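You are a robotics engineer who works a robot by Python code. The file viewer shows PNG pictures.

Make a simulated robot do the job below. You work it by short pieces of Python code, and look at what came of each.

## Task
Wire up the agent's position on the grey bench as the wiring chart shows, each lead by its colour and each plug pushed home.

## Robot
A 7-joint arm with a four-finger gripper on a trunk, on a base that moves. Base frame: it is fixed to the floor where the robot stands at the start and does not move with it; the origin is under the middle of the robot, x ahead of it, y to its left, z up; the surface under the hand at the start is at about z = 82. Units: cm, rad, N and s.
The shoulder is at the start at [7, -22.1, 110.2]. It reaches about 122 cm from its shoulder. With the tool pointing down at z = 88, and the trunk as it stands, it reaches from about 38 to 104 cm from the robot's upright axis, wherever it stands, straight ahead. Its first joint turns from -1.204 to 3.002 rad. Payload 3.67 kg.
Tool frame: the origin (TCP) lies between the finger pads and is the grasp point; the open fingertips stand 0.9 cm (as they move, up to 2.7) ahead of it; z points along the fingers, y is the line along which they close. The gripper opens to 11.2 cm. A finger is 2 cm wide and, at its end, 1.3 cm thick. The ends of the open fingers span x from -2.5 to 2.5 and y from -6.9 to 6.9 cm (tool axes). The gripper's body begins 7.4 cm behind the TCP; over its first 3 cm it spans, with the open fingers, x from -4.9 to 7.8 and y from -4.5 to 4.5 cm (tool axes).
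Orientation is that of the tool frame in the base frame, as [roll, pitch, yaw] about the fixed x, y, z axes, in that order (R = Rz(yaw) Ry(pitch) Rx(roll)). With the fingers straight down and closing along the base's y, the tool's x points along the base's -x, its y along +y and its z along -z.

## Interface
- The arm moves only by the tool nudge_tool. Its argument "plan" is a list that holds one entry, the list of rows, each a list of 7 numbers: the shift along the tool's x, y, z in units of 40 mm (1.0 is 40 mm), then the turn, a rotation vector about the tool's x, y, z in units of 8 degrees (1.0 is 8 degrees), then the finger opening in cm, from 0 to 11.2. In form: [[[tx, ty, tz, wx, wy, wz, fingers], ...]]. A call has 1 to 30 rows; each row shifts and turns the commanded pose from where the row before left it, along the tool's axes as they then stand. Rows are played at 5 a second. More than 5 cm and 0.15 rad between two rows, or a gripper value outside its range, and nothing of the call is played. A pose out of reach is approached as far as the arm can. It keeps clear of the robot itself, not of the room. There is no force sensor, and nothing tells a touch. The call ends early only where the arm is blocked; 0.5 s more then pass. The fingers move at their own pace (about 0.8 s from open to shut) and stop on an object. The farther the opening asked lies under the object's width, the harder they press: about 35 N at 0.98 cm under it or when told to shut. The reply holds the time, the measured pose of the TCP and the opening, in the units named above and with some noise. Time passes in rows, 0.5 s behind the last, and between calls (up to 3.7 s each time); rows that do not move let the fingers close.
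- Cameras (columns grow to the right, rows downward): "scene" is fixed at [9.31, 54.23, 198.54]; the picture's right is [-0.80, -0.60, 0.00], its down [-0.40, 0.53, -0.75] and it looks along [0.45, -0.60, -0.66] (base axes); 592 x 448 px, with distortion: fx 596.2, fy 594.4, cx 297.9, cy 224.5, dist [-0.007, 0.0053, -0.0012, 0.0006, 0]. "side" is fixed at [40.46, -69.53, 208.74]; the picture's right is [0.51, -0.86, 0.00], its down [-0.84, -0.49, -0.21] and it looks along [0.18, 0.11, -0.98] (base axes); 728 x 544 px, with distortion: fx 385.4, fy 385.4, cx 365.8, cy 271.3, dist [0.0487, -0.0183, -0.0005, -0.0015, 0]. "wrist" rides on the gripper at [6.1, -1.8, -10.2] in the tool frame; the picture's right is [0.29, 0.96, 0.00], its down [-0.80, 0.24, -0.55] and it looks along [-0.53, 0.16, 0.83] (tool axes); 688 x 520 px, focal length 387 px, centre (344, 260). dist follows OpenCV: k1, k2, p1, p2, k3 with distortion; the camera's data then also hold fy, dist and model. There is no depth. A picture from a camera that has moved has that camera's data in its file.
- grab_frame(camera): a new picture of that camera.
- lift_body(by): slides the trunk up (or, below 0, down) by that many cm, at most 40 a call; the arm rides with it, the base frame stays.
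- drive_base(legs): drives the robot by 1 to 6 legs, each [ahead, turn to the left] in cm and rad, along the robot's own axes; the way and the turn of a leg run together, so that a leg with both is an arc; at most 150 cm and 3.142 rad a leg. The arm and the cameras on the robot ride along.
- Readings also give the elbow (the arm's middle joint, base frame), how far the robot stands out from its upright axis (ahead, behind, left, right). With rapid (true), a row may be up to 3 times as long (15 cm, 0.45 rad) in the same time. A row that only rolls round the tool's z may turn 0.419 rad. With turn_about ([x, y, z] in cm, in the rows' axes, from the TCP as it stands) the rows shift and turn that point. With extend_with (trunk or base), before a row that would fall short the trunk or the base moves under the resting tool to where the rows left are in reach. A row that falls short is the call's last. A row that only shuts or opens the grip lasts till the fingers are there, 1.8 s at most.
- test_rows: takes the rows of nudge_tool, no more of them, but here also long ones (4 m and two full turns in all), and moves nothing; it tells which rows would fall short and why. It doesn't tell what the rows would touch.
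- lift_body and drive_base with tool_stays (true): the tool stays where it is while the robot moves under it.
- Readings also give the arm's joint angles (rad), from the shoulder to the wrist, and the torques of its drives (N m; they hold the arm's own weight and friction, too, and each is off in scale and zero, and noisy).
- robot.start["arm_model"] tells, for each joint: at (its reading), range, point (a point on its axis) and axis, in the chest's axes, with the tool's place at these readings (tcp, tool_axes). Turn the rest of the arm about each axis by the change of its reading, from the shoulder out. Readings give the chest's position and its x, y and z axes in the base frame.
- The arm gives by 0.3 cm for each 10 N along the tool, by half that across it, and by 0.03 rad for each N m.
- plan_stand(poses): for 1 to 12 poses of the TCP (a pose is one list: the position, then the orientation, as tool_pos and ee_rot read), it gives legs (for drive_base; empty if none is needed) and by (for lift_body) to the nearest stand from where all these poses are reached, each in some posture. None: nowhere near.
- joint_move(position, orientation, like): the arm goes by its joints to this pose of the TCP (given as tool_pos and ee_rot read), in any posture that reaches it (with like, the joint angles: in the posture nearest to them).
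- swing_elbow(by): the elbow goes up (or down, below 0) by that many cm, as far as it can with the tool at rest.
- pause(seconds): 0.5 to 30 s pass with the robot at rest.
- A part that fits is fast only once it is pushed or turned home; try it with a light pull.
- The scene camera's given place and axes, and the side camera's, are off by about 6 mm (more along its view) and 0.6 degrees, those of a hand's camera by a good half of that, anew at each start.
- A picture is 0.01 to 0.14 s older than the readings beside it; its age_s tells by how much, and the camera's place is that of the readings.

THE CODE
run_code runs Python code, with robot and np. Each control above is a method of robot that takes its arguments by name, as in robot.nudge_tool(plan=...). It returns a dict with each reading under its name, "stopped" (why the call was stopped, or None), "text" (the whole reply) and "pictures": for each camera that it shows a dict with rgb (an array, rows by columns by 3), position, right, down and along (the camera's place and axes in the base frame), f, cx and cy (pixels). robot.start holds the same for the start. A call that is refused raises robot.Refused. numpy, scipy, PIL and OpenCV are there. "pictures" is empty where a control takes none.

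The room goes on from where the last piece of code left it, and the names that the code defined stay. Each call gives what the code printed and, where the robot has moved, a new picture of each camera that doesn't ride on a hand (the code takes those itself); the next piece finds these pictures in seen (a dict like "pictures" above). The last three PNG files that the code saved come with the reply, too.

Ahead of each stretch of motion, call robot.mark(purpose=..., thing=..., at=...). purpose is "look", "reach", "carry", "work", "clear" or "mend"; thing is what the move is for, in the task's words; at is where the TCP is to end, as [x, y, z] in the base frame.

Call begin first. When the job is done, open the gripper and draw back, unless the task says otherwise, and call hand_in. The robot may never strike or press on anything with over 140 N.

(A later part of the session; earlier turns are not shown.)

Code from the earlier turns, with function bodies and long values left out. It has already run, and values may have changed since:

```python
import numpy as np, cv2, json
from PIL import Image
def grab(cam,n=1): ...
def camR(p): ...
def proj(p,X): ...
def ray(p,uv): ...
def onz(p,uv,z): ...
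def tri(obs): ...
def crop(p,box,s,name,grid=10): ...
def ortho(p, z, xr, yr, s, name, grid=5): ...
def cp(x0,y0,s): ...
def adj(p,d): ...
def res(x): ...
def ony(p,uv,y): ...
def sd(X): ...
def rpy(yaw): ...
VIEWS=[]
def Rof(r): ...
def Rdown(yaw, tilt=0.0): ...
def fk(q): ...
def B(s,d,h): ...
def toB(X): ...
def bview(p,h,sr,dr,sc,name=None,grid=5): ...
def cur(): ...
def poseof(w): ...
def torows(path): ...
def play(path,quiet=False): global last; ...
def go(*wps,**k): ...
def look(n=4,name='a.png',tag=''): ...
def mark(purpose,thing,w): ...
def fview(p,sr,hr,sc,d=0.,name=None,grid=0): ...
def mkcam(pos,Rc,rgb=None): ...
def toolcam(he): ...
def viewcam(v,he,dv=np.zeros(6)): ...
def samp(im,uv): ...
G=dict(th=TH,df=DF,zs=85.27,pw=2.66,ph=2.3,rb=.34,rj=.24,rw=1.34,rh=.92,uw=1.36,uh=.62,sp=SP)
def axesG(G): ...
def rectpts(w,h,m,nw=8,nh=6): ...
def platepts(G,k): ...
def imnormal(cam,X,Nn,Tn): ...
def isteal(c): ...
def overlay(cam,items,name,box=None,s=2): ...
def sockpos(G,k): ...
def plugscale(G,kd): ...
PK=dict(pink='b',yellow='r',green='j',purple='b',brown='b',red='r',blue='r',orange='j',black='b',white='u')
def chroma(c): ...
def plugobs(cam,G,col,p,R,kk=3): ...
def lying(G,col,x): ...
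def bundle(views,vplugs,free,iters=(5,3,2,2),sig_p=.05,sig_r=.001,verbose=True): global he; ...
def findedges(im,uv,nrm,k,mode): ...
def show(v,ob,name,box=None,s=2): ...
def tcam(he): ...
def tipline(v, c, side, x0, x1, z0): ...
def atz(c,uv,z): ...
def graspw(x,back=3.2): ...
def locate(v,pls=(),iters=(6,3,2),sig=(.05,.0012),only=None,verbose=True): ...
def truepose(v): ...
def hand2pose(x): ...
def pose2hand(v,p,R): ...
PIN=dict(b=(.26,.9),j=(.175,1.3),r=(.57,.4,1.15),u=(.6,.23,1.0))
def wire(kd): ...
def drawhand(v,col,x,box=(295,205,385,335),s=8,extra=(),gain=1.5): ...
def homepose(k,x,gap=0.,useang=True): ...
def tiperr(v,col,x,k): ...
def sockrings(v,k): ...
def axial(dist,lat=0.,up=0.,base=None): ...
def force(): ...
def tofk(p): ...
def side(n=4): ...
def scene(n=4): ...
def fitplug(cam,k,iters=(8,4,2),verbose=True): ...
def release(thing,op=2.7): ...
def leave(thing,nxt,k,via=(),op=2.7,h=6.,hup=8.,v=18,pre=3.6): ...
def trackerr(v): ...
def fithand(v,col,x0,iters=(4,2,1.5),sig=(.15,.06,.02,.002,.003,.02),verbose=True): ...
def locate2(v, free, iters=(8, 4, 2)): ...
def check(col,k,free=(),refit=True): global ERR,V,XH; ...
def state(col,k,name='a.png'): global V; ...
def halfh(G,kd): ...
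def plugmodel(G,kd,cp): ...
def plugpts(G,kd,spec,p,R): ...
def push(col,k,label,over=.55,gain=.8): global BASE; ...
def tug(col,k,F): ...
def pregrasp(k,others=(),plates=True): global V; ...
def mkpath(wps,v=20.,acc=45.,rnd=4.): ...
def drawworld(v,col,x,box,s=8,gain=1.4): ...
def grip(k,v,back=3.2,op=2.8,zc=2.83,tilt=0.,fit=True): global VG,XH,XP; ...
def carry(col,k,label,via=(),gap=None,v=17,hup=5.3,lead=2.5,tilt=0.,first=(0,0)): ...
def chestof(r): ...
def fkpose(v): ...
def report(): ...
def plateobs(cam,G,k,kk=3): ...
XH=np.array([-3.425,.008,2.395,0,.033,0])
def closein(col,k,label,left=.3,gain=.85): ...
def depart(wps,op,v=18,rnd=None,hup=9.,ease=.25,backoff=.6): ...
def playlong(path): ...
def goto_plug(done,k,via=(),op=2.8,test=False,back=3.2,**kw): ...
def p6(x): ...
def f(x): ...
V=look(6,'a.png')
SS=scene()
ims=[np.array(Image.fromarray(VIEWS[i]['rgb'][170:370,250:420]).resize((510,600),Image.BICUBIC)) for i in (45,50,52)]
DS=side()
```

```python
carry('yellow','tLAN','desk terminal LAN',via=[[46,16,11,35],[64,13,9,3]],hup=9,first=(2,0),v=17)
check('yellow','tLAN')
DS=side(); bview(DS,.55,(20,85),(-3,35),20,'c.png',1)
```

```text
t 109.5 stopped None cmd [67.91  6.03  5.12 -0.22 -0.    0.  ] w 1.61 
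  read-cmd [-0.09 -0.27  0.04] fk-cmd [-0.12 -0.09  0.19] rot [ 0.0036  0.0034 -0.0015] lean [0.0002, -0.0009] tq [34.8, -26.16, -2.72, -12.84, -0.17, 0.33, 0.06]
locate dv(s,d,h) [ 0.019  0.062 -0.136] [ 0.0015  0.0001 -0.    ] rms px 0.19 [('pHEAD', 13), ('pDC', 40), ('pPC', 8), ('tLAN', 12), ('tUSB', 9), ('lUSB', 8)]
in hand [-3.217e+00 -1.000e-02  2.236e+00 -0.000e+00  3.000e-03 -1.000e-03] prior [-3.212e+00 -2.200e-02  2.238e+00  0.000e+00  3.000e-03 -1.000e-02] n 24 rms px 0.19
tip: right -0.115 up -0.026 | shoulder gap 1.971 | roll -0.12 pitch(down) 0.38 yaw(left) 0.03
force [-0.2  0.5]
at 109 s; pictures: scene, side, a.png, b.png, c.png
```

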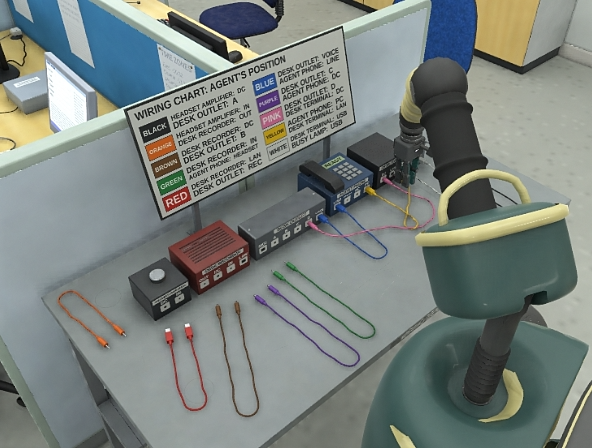

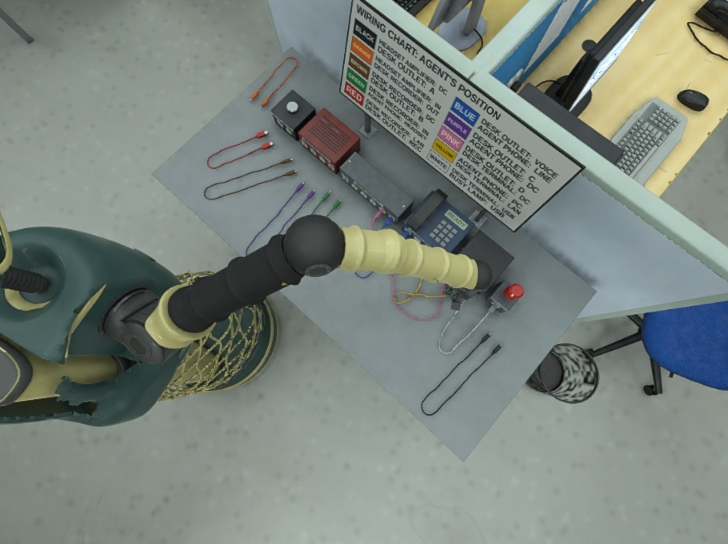

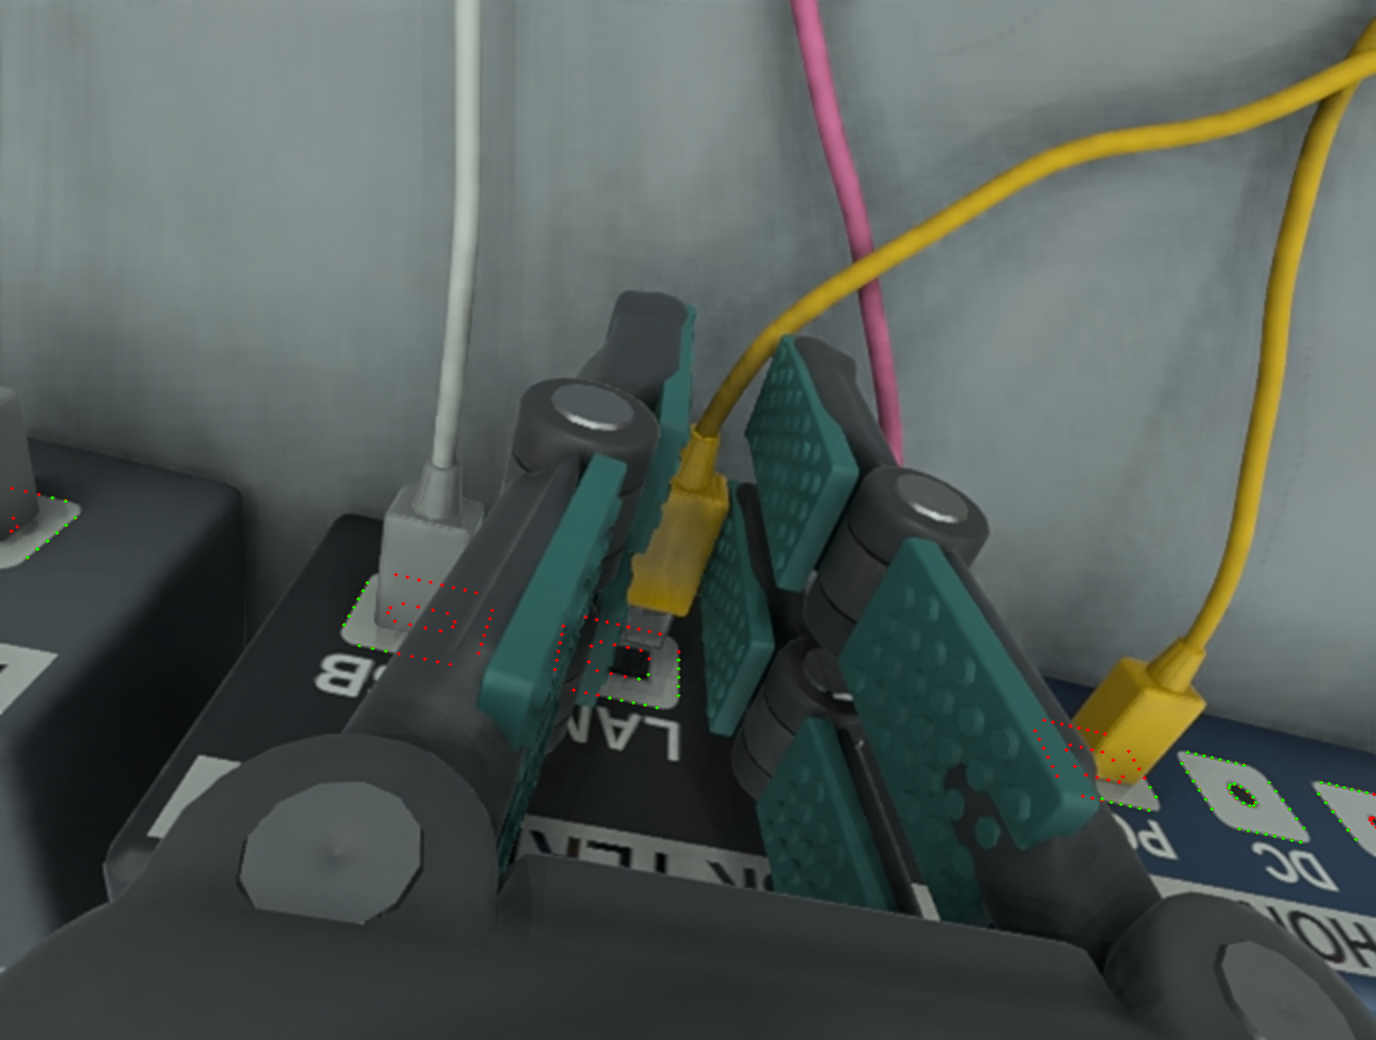

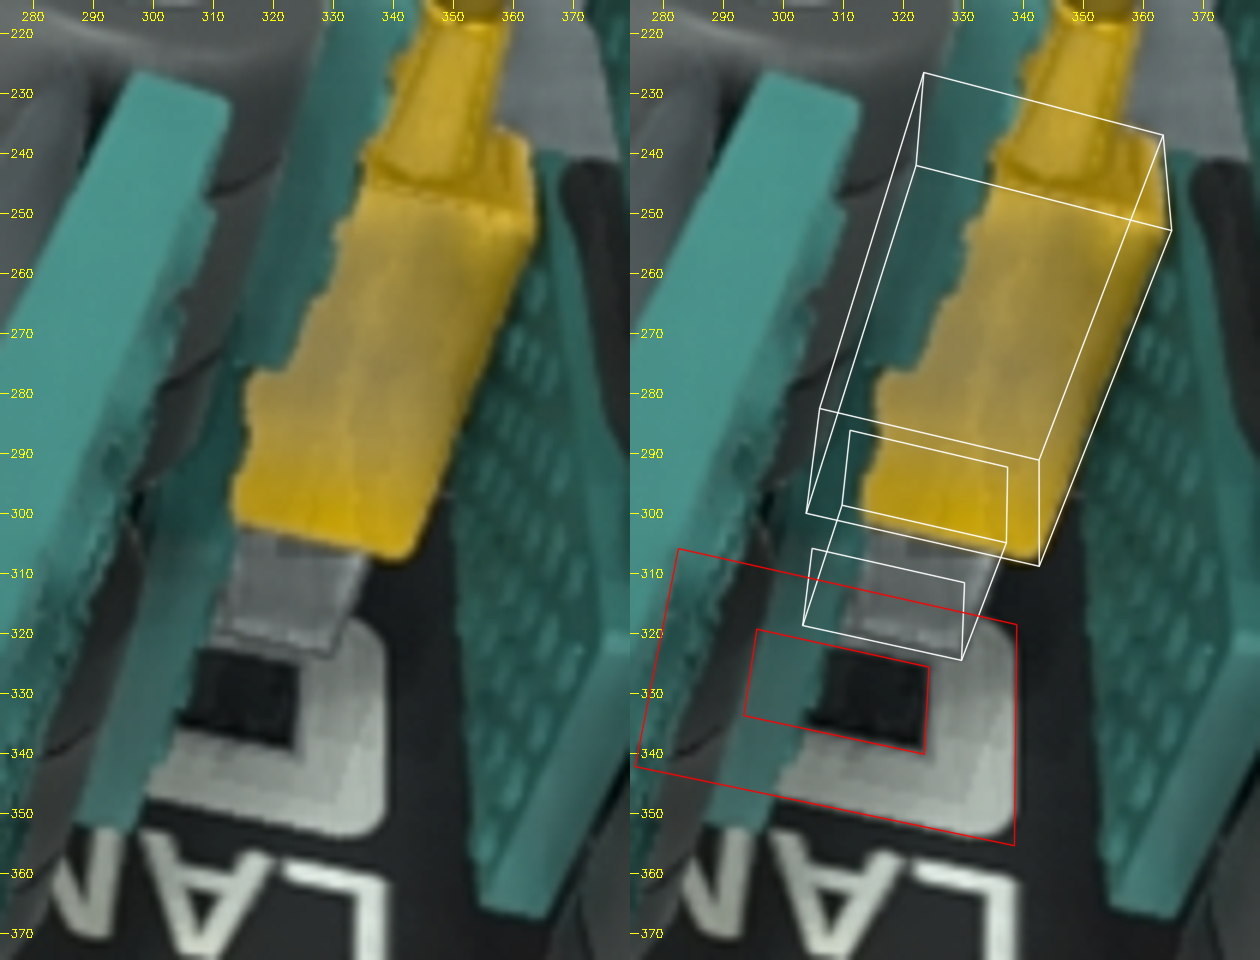

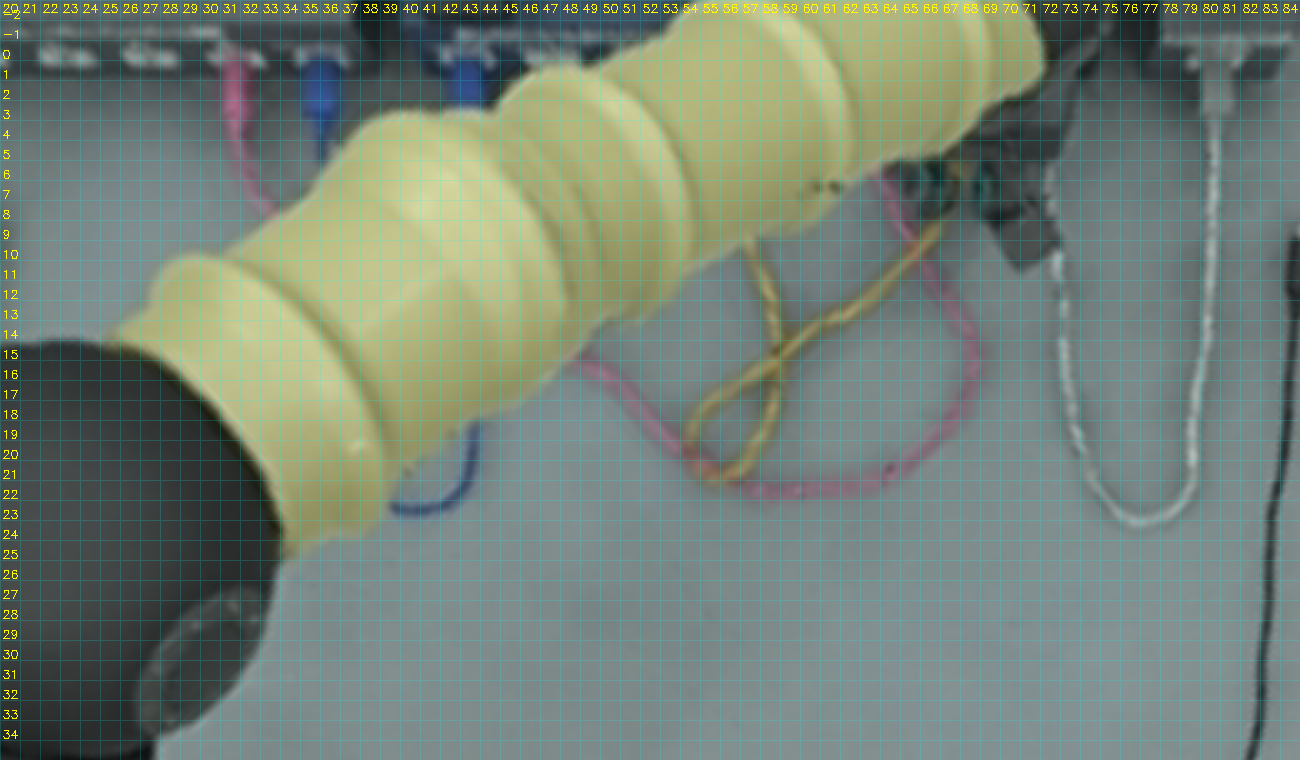

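```python
e,F=push('yellow','tLAN','desk terminal LAN',over=.6,gain=.8)
if abs(e[1])<.09 and F[0]>9: tug('yellow','tLAN',F)
```

```text
t 111.0 stopped None cmd [68.01  3.46  5.14 -0.22 -0.    0.  ] w 1.61 
  read-cmd [-0.03  0.49  0.05] fk-cmd [-0.05  0.39  0.1 ] rot [ 0.0014  0.0116 -0.0056] lean [-0.0011, 0.0001] tq [36.64, -27.66, 1.66, -19.71, 1.65, 3.21, 0.16]
tip: right 0.027 up 0.065 | shoulder gap 0.054 | roll 0.02 pitch(down) 0.81 yaw(left) 0.17
force [14.7  2.9]
t 111.7 stopped None cmd [68.    4.34  5.14 -0.22 -0.    0.  ] w 1.61 
  read-cmd [-0.06 -0.37  0.  ] fk-cmd [-0.07 -0.25  0.21] rot [ 0.0036 -0.0034  0.0006] lean [0.0002, -0.0008] tq [33.64, -23.54, -1.96, -9.96, -0.27, -0.26, -0.04]
tip: right 0.022 up 0.077 | shoulder gap 0.059 | roll -0.24 pitch(down) 0.00 yaw(left) 0.03
force [-2.  -1.1]
at 112 s; pictures: scene, side, a.png, b.png
```

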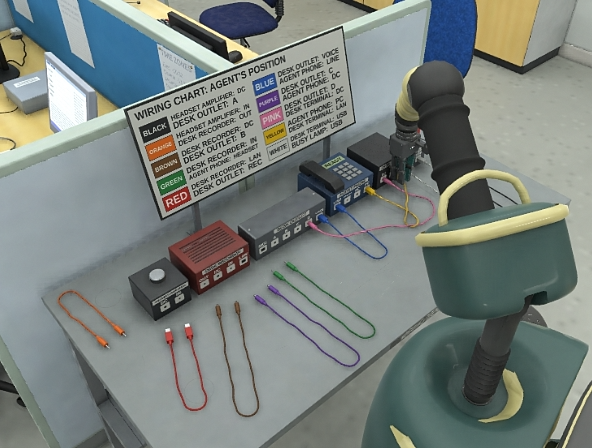

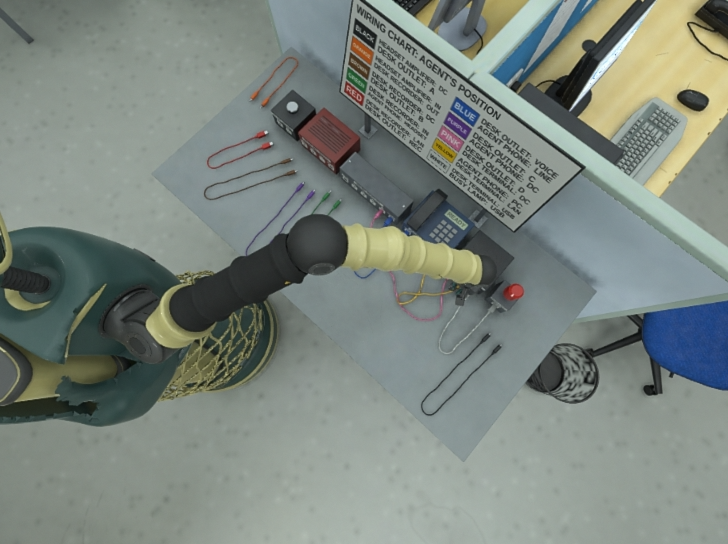

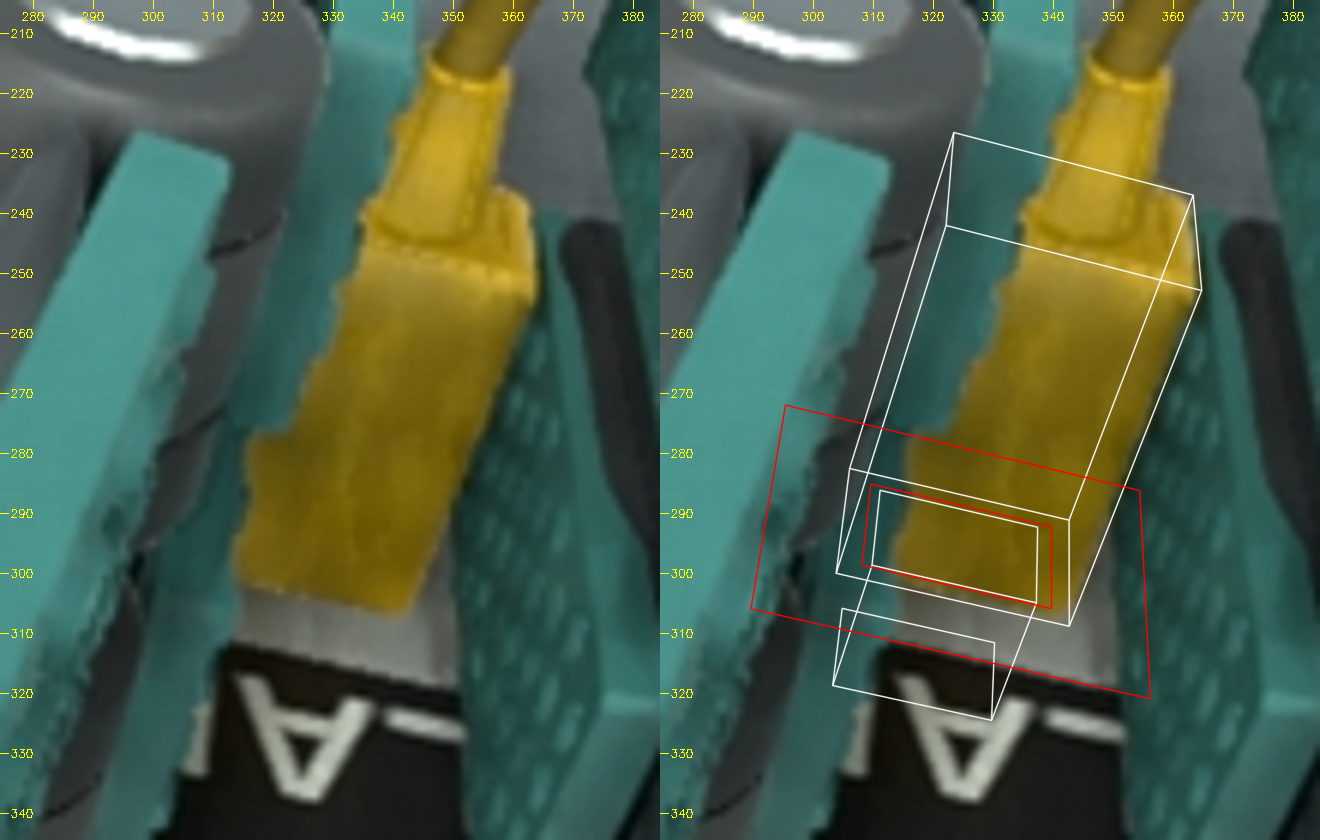

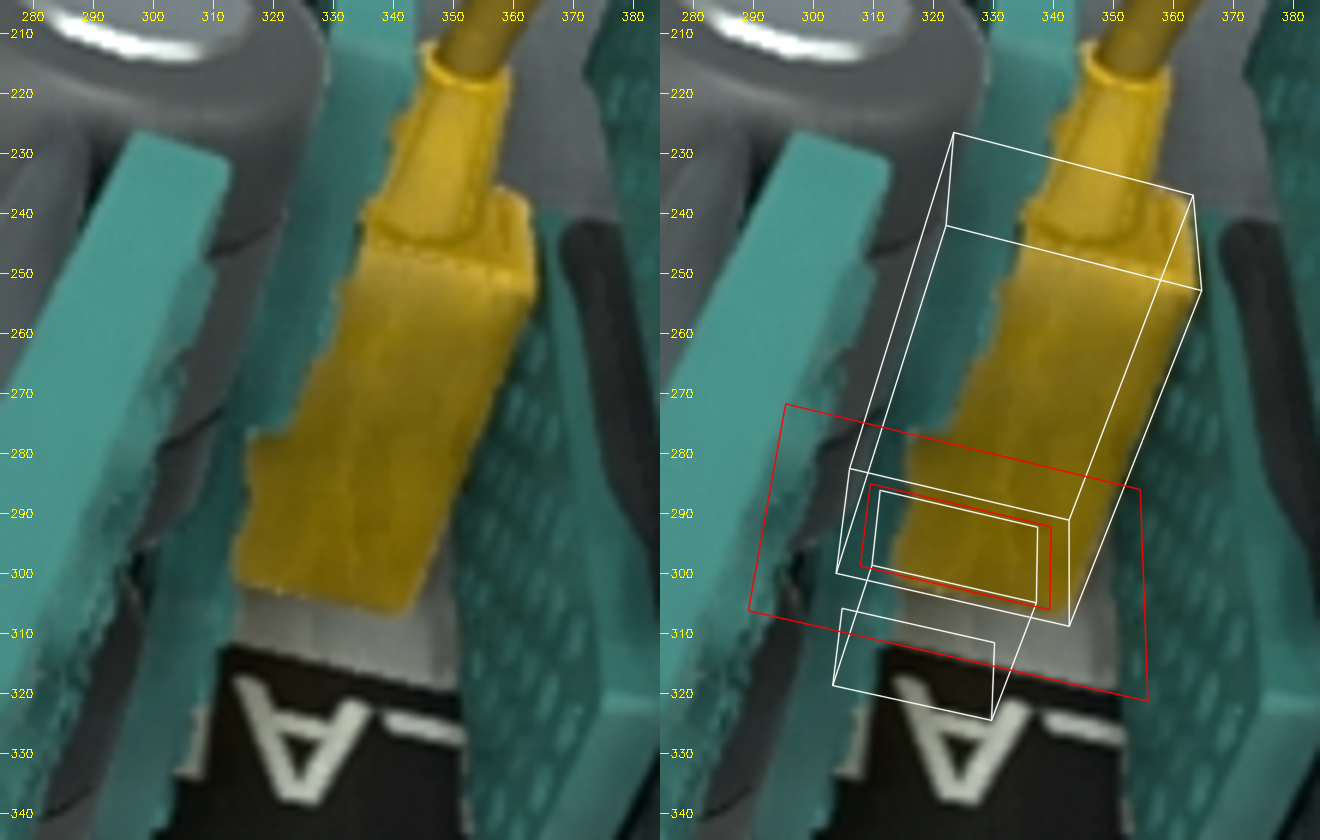

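```python
ims=[np.array(Image.fromarray(VIEWS[i]['rgb'][270:345,300:375]).resize((450,450),Image.BICUBIC)) for i in (18,19,24,25,48,49,-2,-1)]
Image.fromarray(np.vstack([np.hstack(ims[:4]),np.hstack(ims[4:])])).save('a.png')
print(PK,PIN)
print({k:(np.round(v,3)) for k,v in G.items()})
```

```text
{'pink': 'b', 'yellow': 'r', 'green': 'j', 'purple': 'b', 'brown': 'b', 'red': 'r', 'blue': 'r', 'orange': 'j', 'black': 'b', 'white': 'u'} {'b': (0.26, 0.9), 'j': (0.175, 1.3), 'r': (0.56, 0.4, 1.1), 'u': (0.57, 0.22, 0.85)}
{'th': np.float64(-0.207), 'df': np.float64(92.825), 'zs': np.float64(85.189), 'pw': np.float64(2.633), 'ph': np.float64(2.235), 'rb': np.float64(0.319), 'rj': np.float64(0.21), 'rw': np.float64(1.297), 'rh': np.float64(0.886), 'uw': np.float64(1.312), 'uh': np.float64(0.554), 'sp': np.float64(49.97), 'sa': np.float64(-13.392), 'sr': np.float64(2.556), 'so': np.float64(26.0), 'st': np.float64(67.949), 'sl': np.float64(80.429), 'pitch': np.float64(4.193), 'zb': np.float64(82.048), 'b_r': np.float64(0.6), 'b_L': np.float64(2.697), 'j_r': np.float64(0.569), 'j_L': np.float64(2.661), 'r_w': np.float64(1.574), 'r_h': np.float64(1.12), 'r_L': np.float64(2.741), 'u_w': np.float64(1.56), 'u_h': np.float64(1.12), 'u_L': np.float64(2.72), 'b_c': np.float64(0.591), 'j_c': np.float64(0.564), 'r_c': np.float64(0.552), 'u_c': np.float64(0.552), 'bev': np.float64(0.104)}
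at 112 s; pictures: a.png
```

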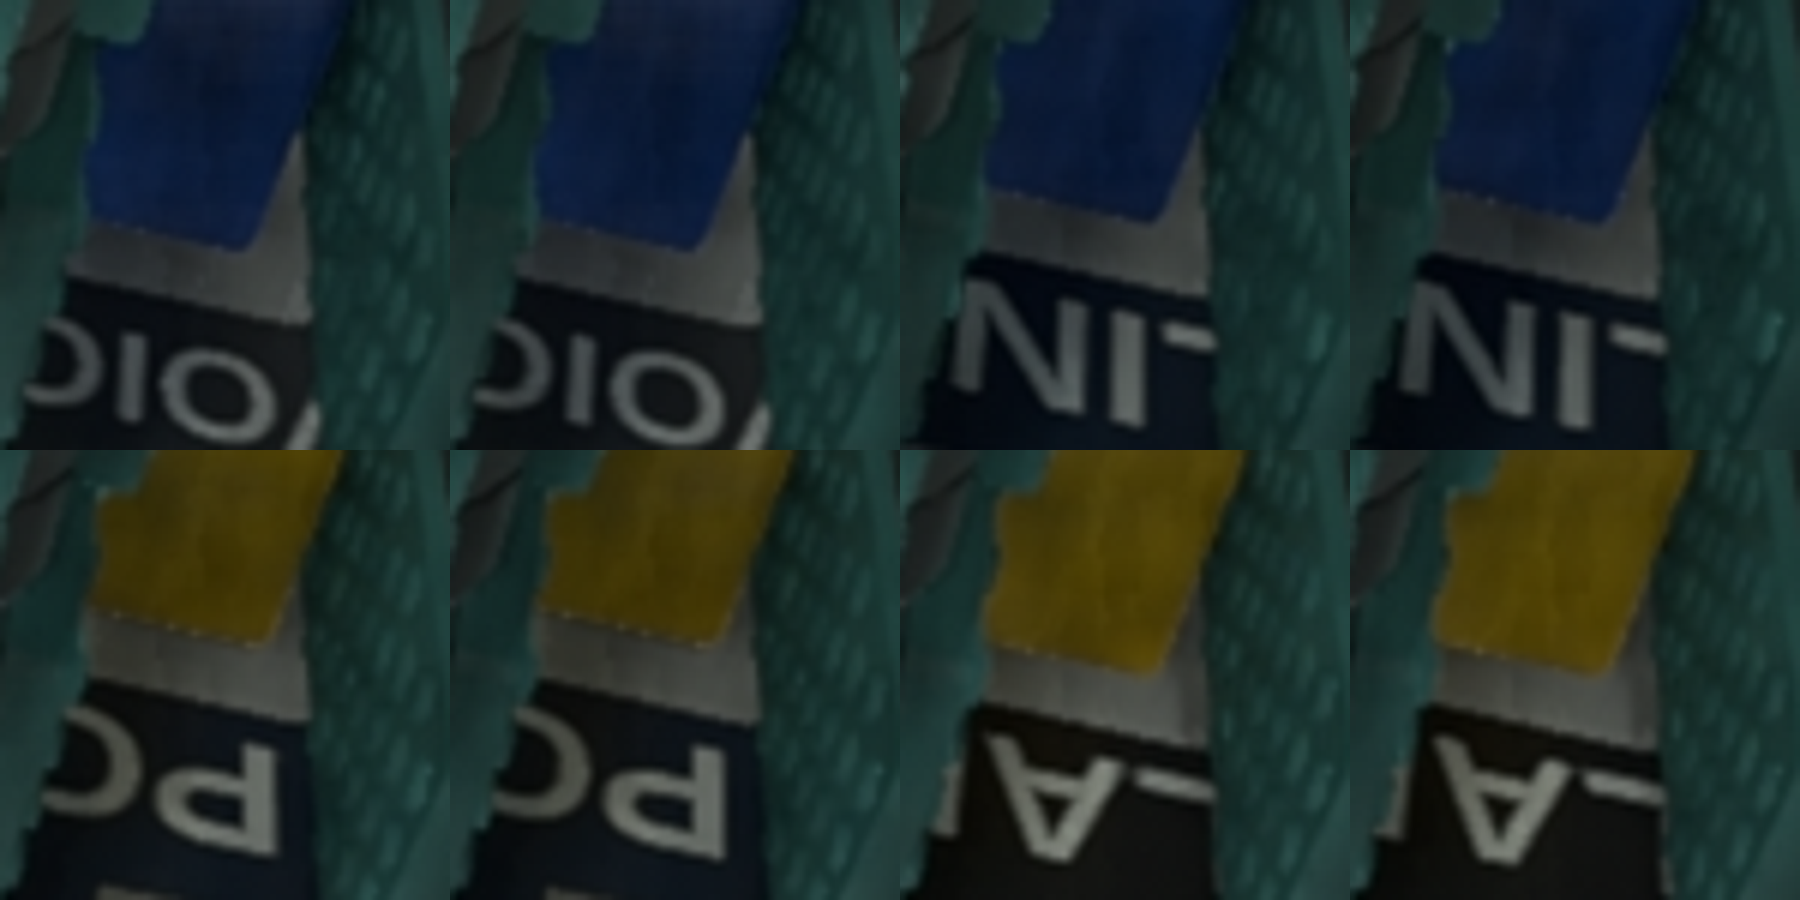

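```python
goto_plug('yellow lead plug','green2',via=[[32,11,11,3,0,3.6]],op=2.8,v=22)
pregrasp('green2',others=('green1',))
```

```text
t 115.8 stopped None cmd [18.8  10.46  6.    4.25 -0.    3.6 ] w 3.58 
  read-cmd [-0.15 -0.31 -0.16] fk-cmd [-0.03 -0.33 -0.02] rot [0.0027 0.0002 0.0067] lean [0.0001, -0.0004] tq [35.93, -1.91, -2.49, -8.17, 0.09, 0.29, 0.03]
locate dv(s,d,h) [-0.006  0.027 -0.009] [-0.0013  0.0008  0.0011] rms px 0.16 [('rOUT', 12), ('oREC', 40), ('oA', 33), ('oC', 40), ('oD', 8)]
green2 [18.55  7.27  3.38] was [18.56  7.27  4.25] n 43 rms px 0.18
plug not found green1 0
at 116 s; pictures: scene, side, a.png
```

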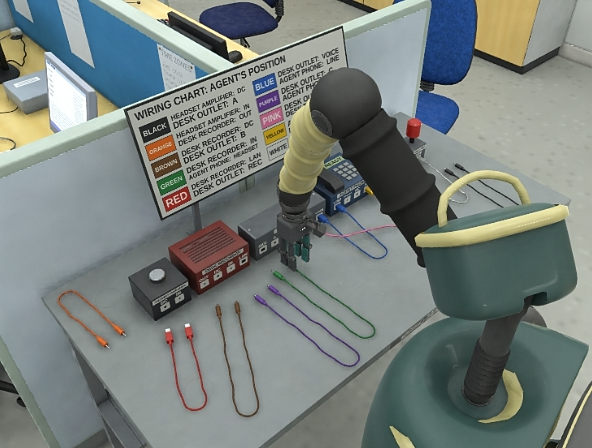

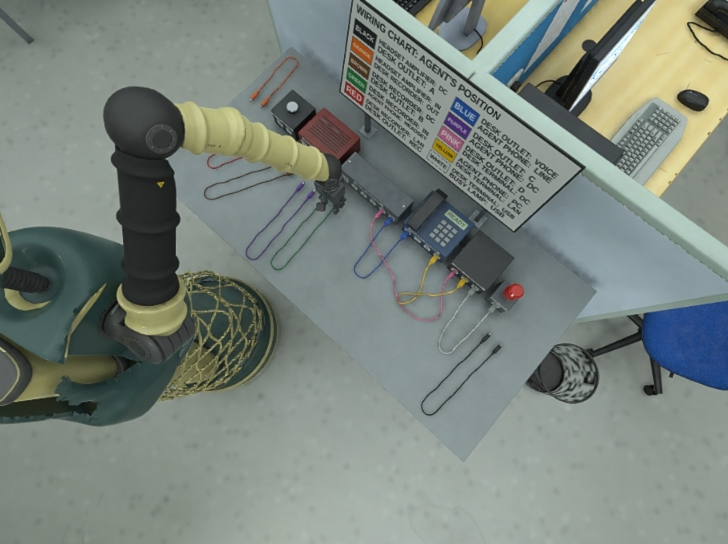

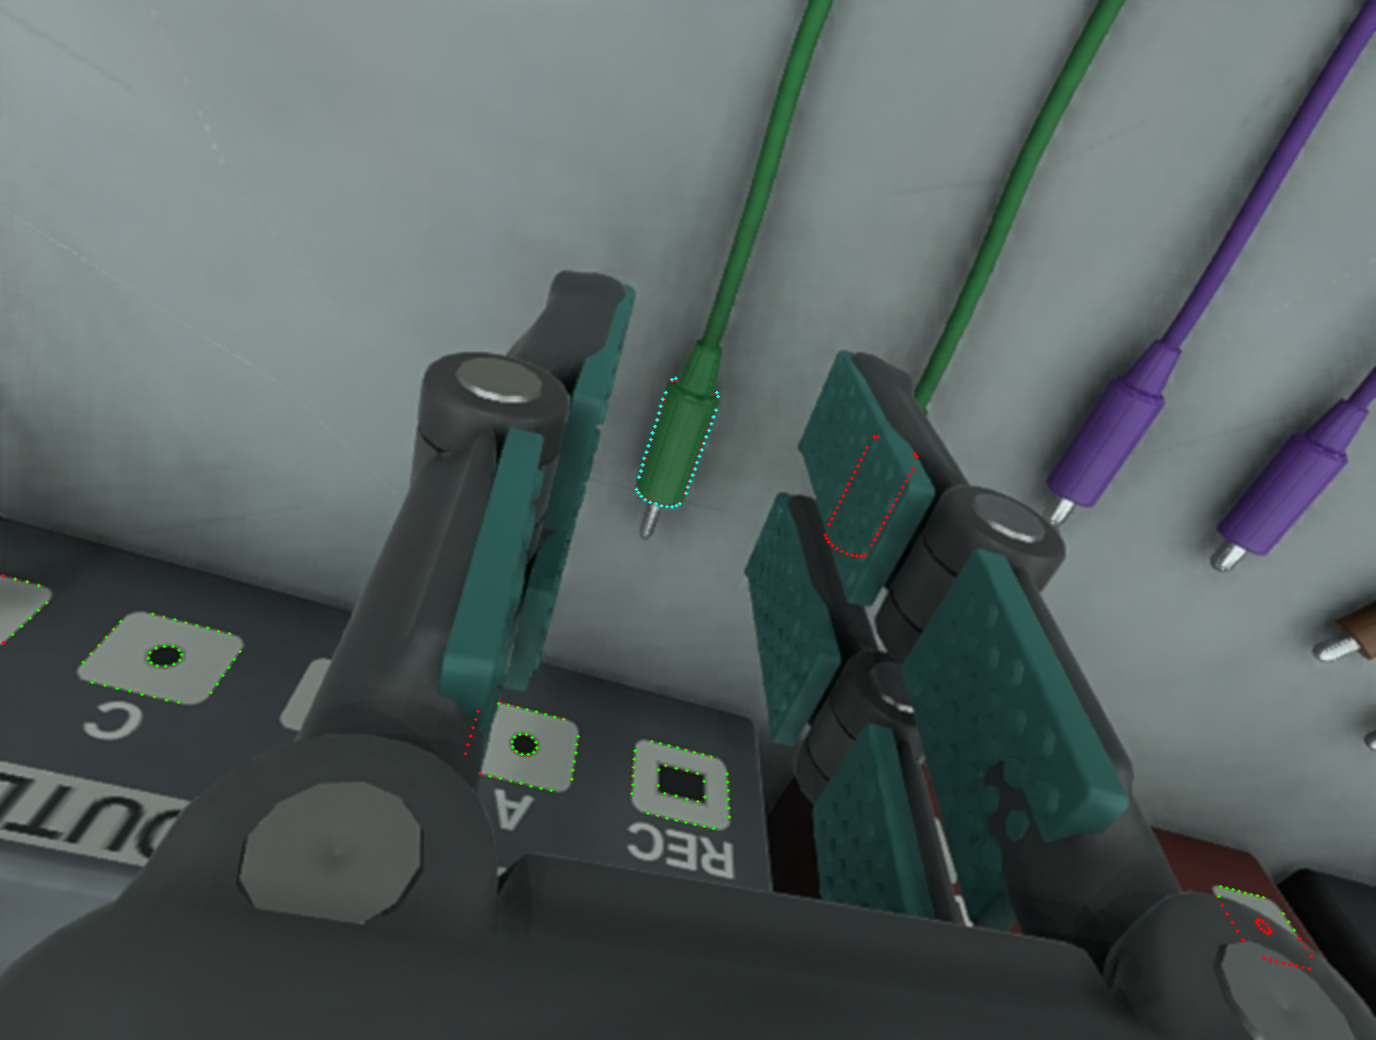

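```python
grip('green2',V,back=3.2,op=2.8,zc=2.83)
assert 1.0<VG['w']<1.4,VG['w']
carry('green','pHEAD','agent phone HEADSET',via=[[42,12,12,0]],hup=11,first=(3,1.5),v=17)
check('green','pHEAD')
DS=side(); bview(DS,.55,(-10,70),(-3,45),16,'c.png',1)
```

```text
t 117.6 stopped None cmd [18.77 10.62  2.55  3.38 -0.    0.  ] w 1.26 
  read-cmd [-0.21 -0.19 -0.19] fk-cmd [-0.13 -0.08  0.05] rot [ 0.0018  0.0018 -0.0019] lean [0.0002, -0.0003] tq [37.0, -3.48, -4.39, -8.63, -0.01, 0.08, 0.11]
as it lay [-3.295e+00 -1.210e-01  2.207e+00  3.000e-03 -2.000e-03 -3.000e-03] tcp over bench by joints 2.778 by command 2.780
in hand [-3.246e+00  3.000e-02  2.207e+00 -0.000e+00 -2.000e-03 -1.000e-03] prior [-3.295e+00  0.000e+00  2.207e+00  0.000e+00 -2.000e-03  0.000e+00] n 9 rms px 0.22
t 121.0 stopped None cmd [47.88  6.18  5.09 -0.22 -0.    0.  ] w 1.26 
  read-cmd [ 0.09 -0.33 -0.33] fk-cmd [ 0.06 -0.28  0.01] rot [ 0.0019 -0.001   0.0023] lean [0.0004, -0.0008] tq [37.36, -18.04, -3.32, -10.89, 0.0, 0.22, -0.12]
locate dv(s,d,h) [-0.06   0.132 -0.129] [0.0016 0.0005 0.0007] rms px 0.22 [('oC', 15), ('oD', 22), ('pHEAD', 20), ('pDC', 20), ('pPC', 18)]
in hand [-3.271e+00  2.800e-02  2.207e+00  0.000e+00 -2.000e-03 -1.000e-03] prior [-3.246e+00  3.000e-02  2.207e+00 -0.000e+00 -2.000e-03 -1.000e-03] n 8 rms px 0.14
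tip: right 0.007 up -0.177 | shoulder gap 2.031 | roll -0.03 pitch(down) -0.15 yaw(left) -0.13
force [ 0.4 -0.7]
at 121 s; pictures: scene, side, a.png, b.png, c.png
```

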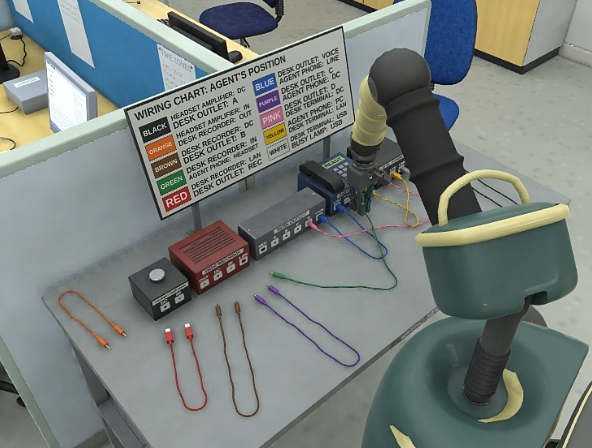

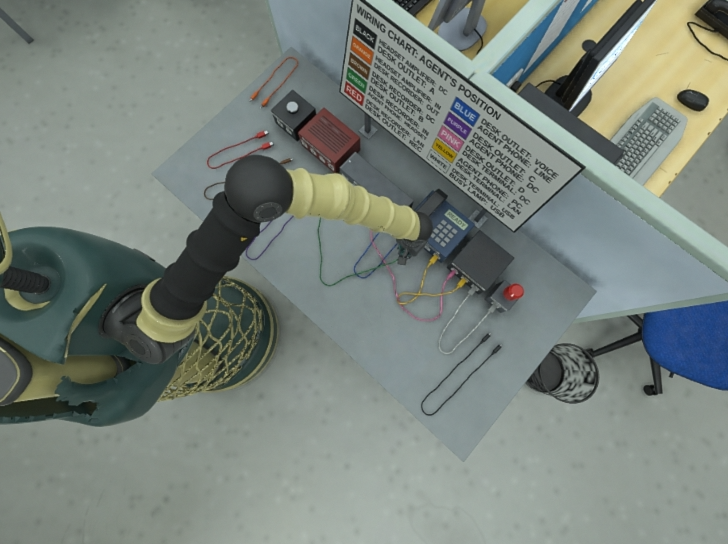

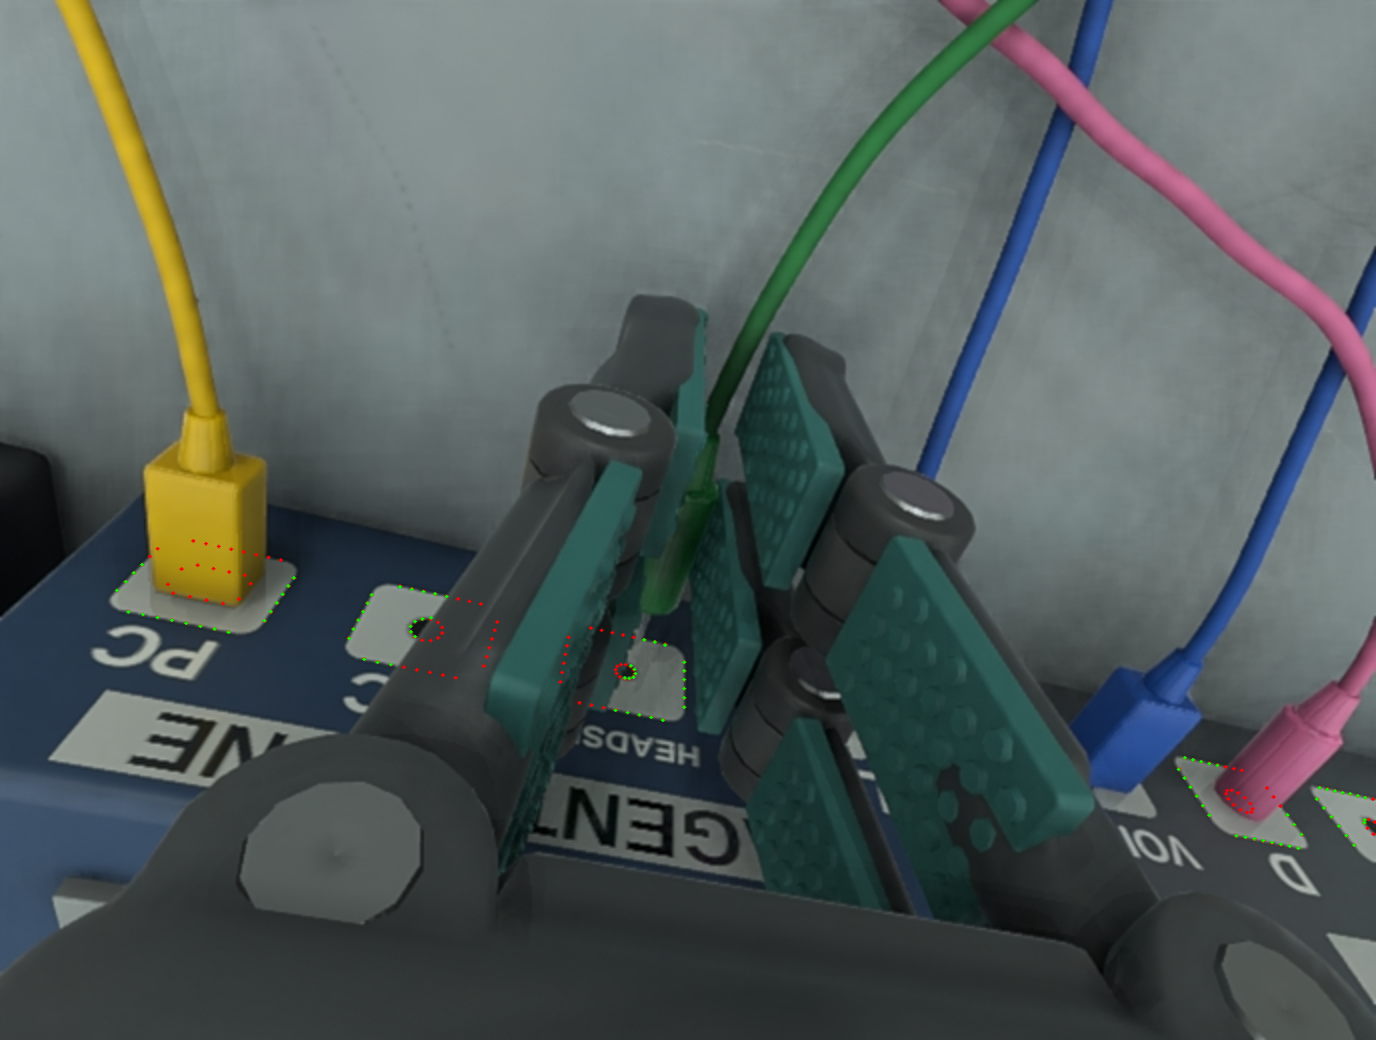

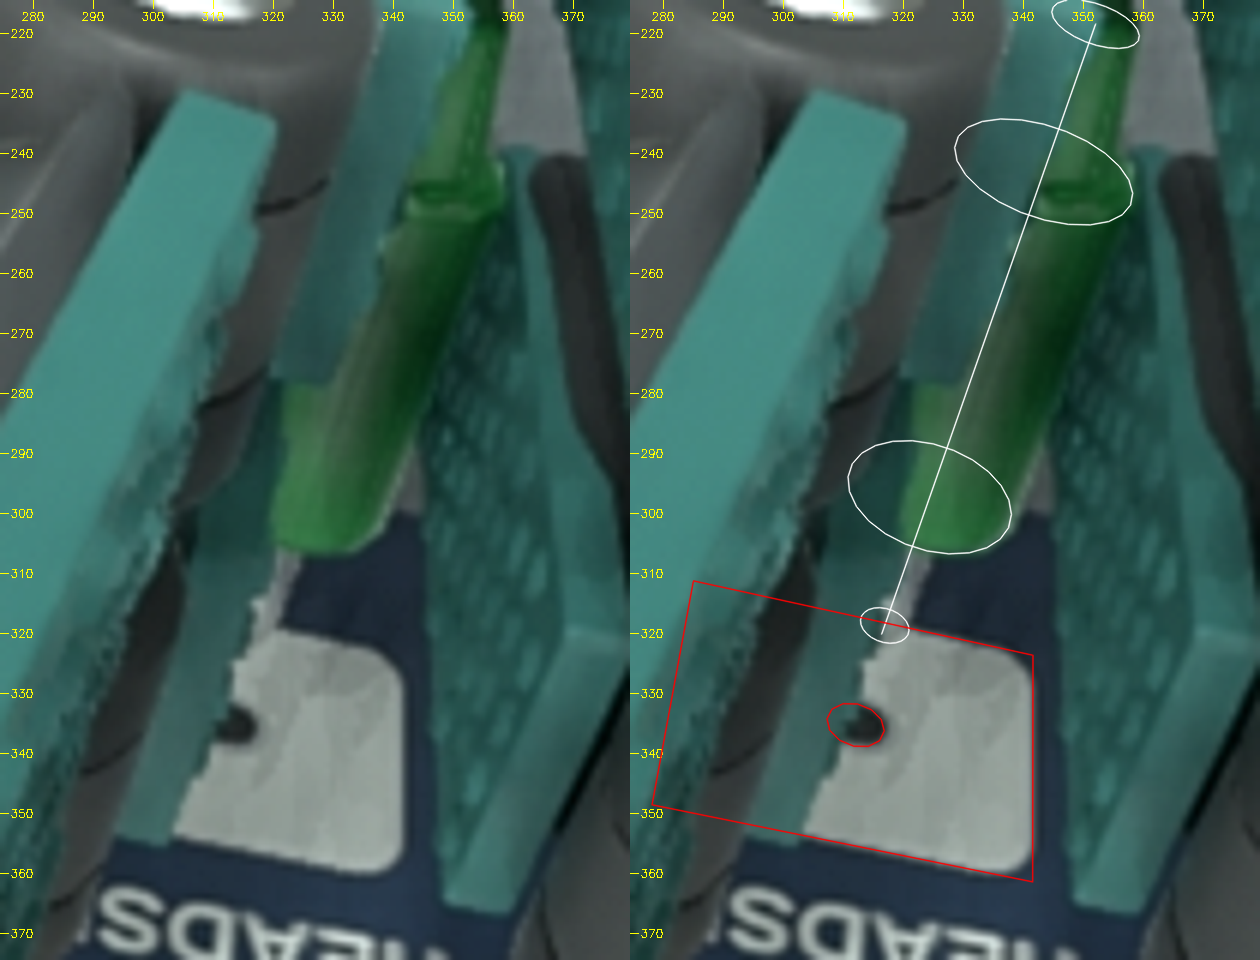

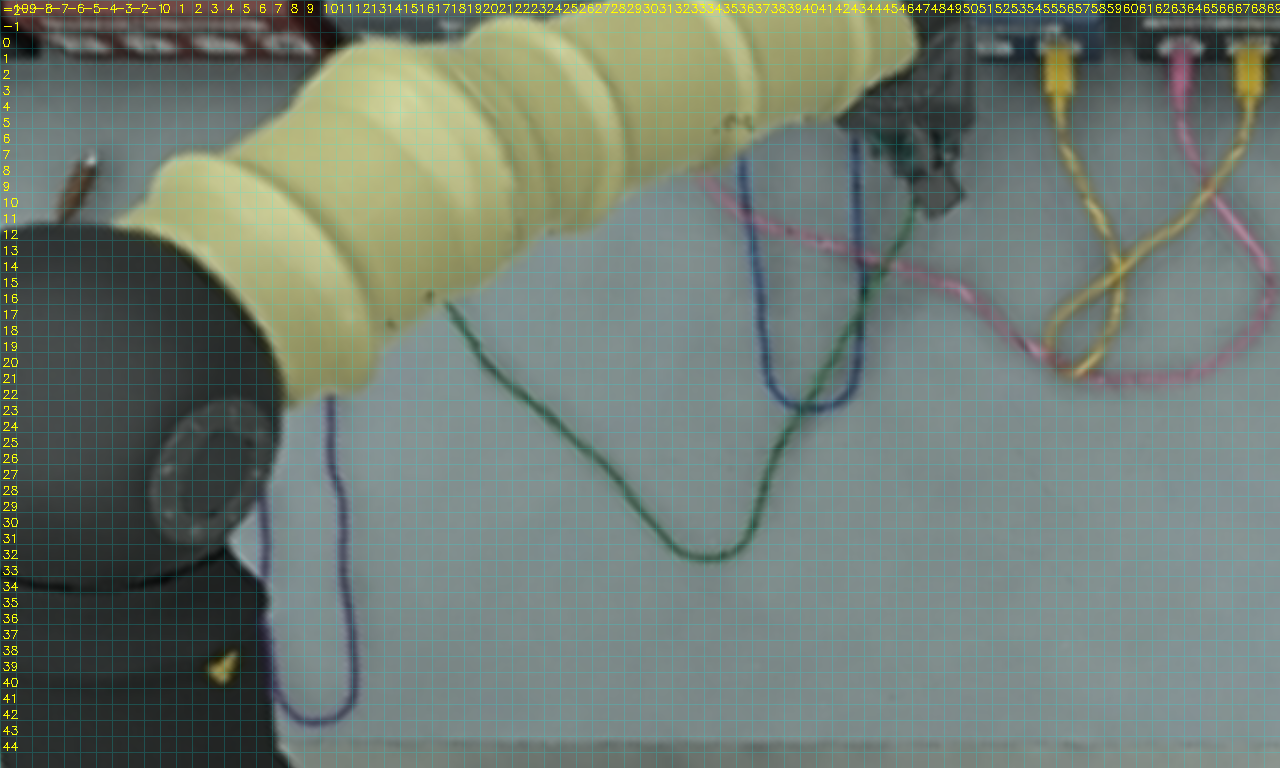

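```python
closein('green','pHEAD','agent phone HEADSET')
```

```text
t 122.1 stopped None cmd [47.88  5.75  5.24 -0.22 -0.    0.  ] w 1.26 
  read-cmd [-0.12 -0.27 -0.13] fk-cmd [-0.12 -0.15  0.03] rot [-0.0012  0.0019  0.0019] lean [0.0001, -0.0005] tq [36.1, -17.45, -3.67, -11.48, -0.13, 0.06, 0.03]
locate dv(s,d,h) [ 0.046  0.099 -0.077] [-0.0008  0.0004  0.0002] rms px 0.17 [('oC', 15), ('oD', 22), ('oVOICE', 8), ('pHEAD', 15), ('pDC', 23), ('pPC', 19)]
tip: right -0.067 up 0.039 | shoulder gap 1.702 | roll 0.02 pitch(down) -0.01 yaw(left) -0.13
force [-0.7 -0.5]
at 122 s; pictures: scene, side, a.png, b.png
```

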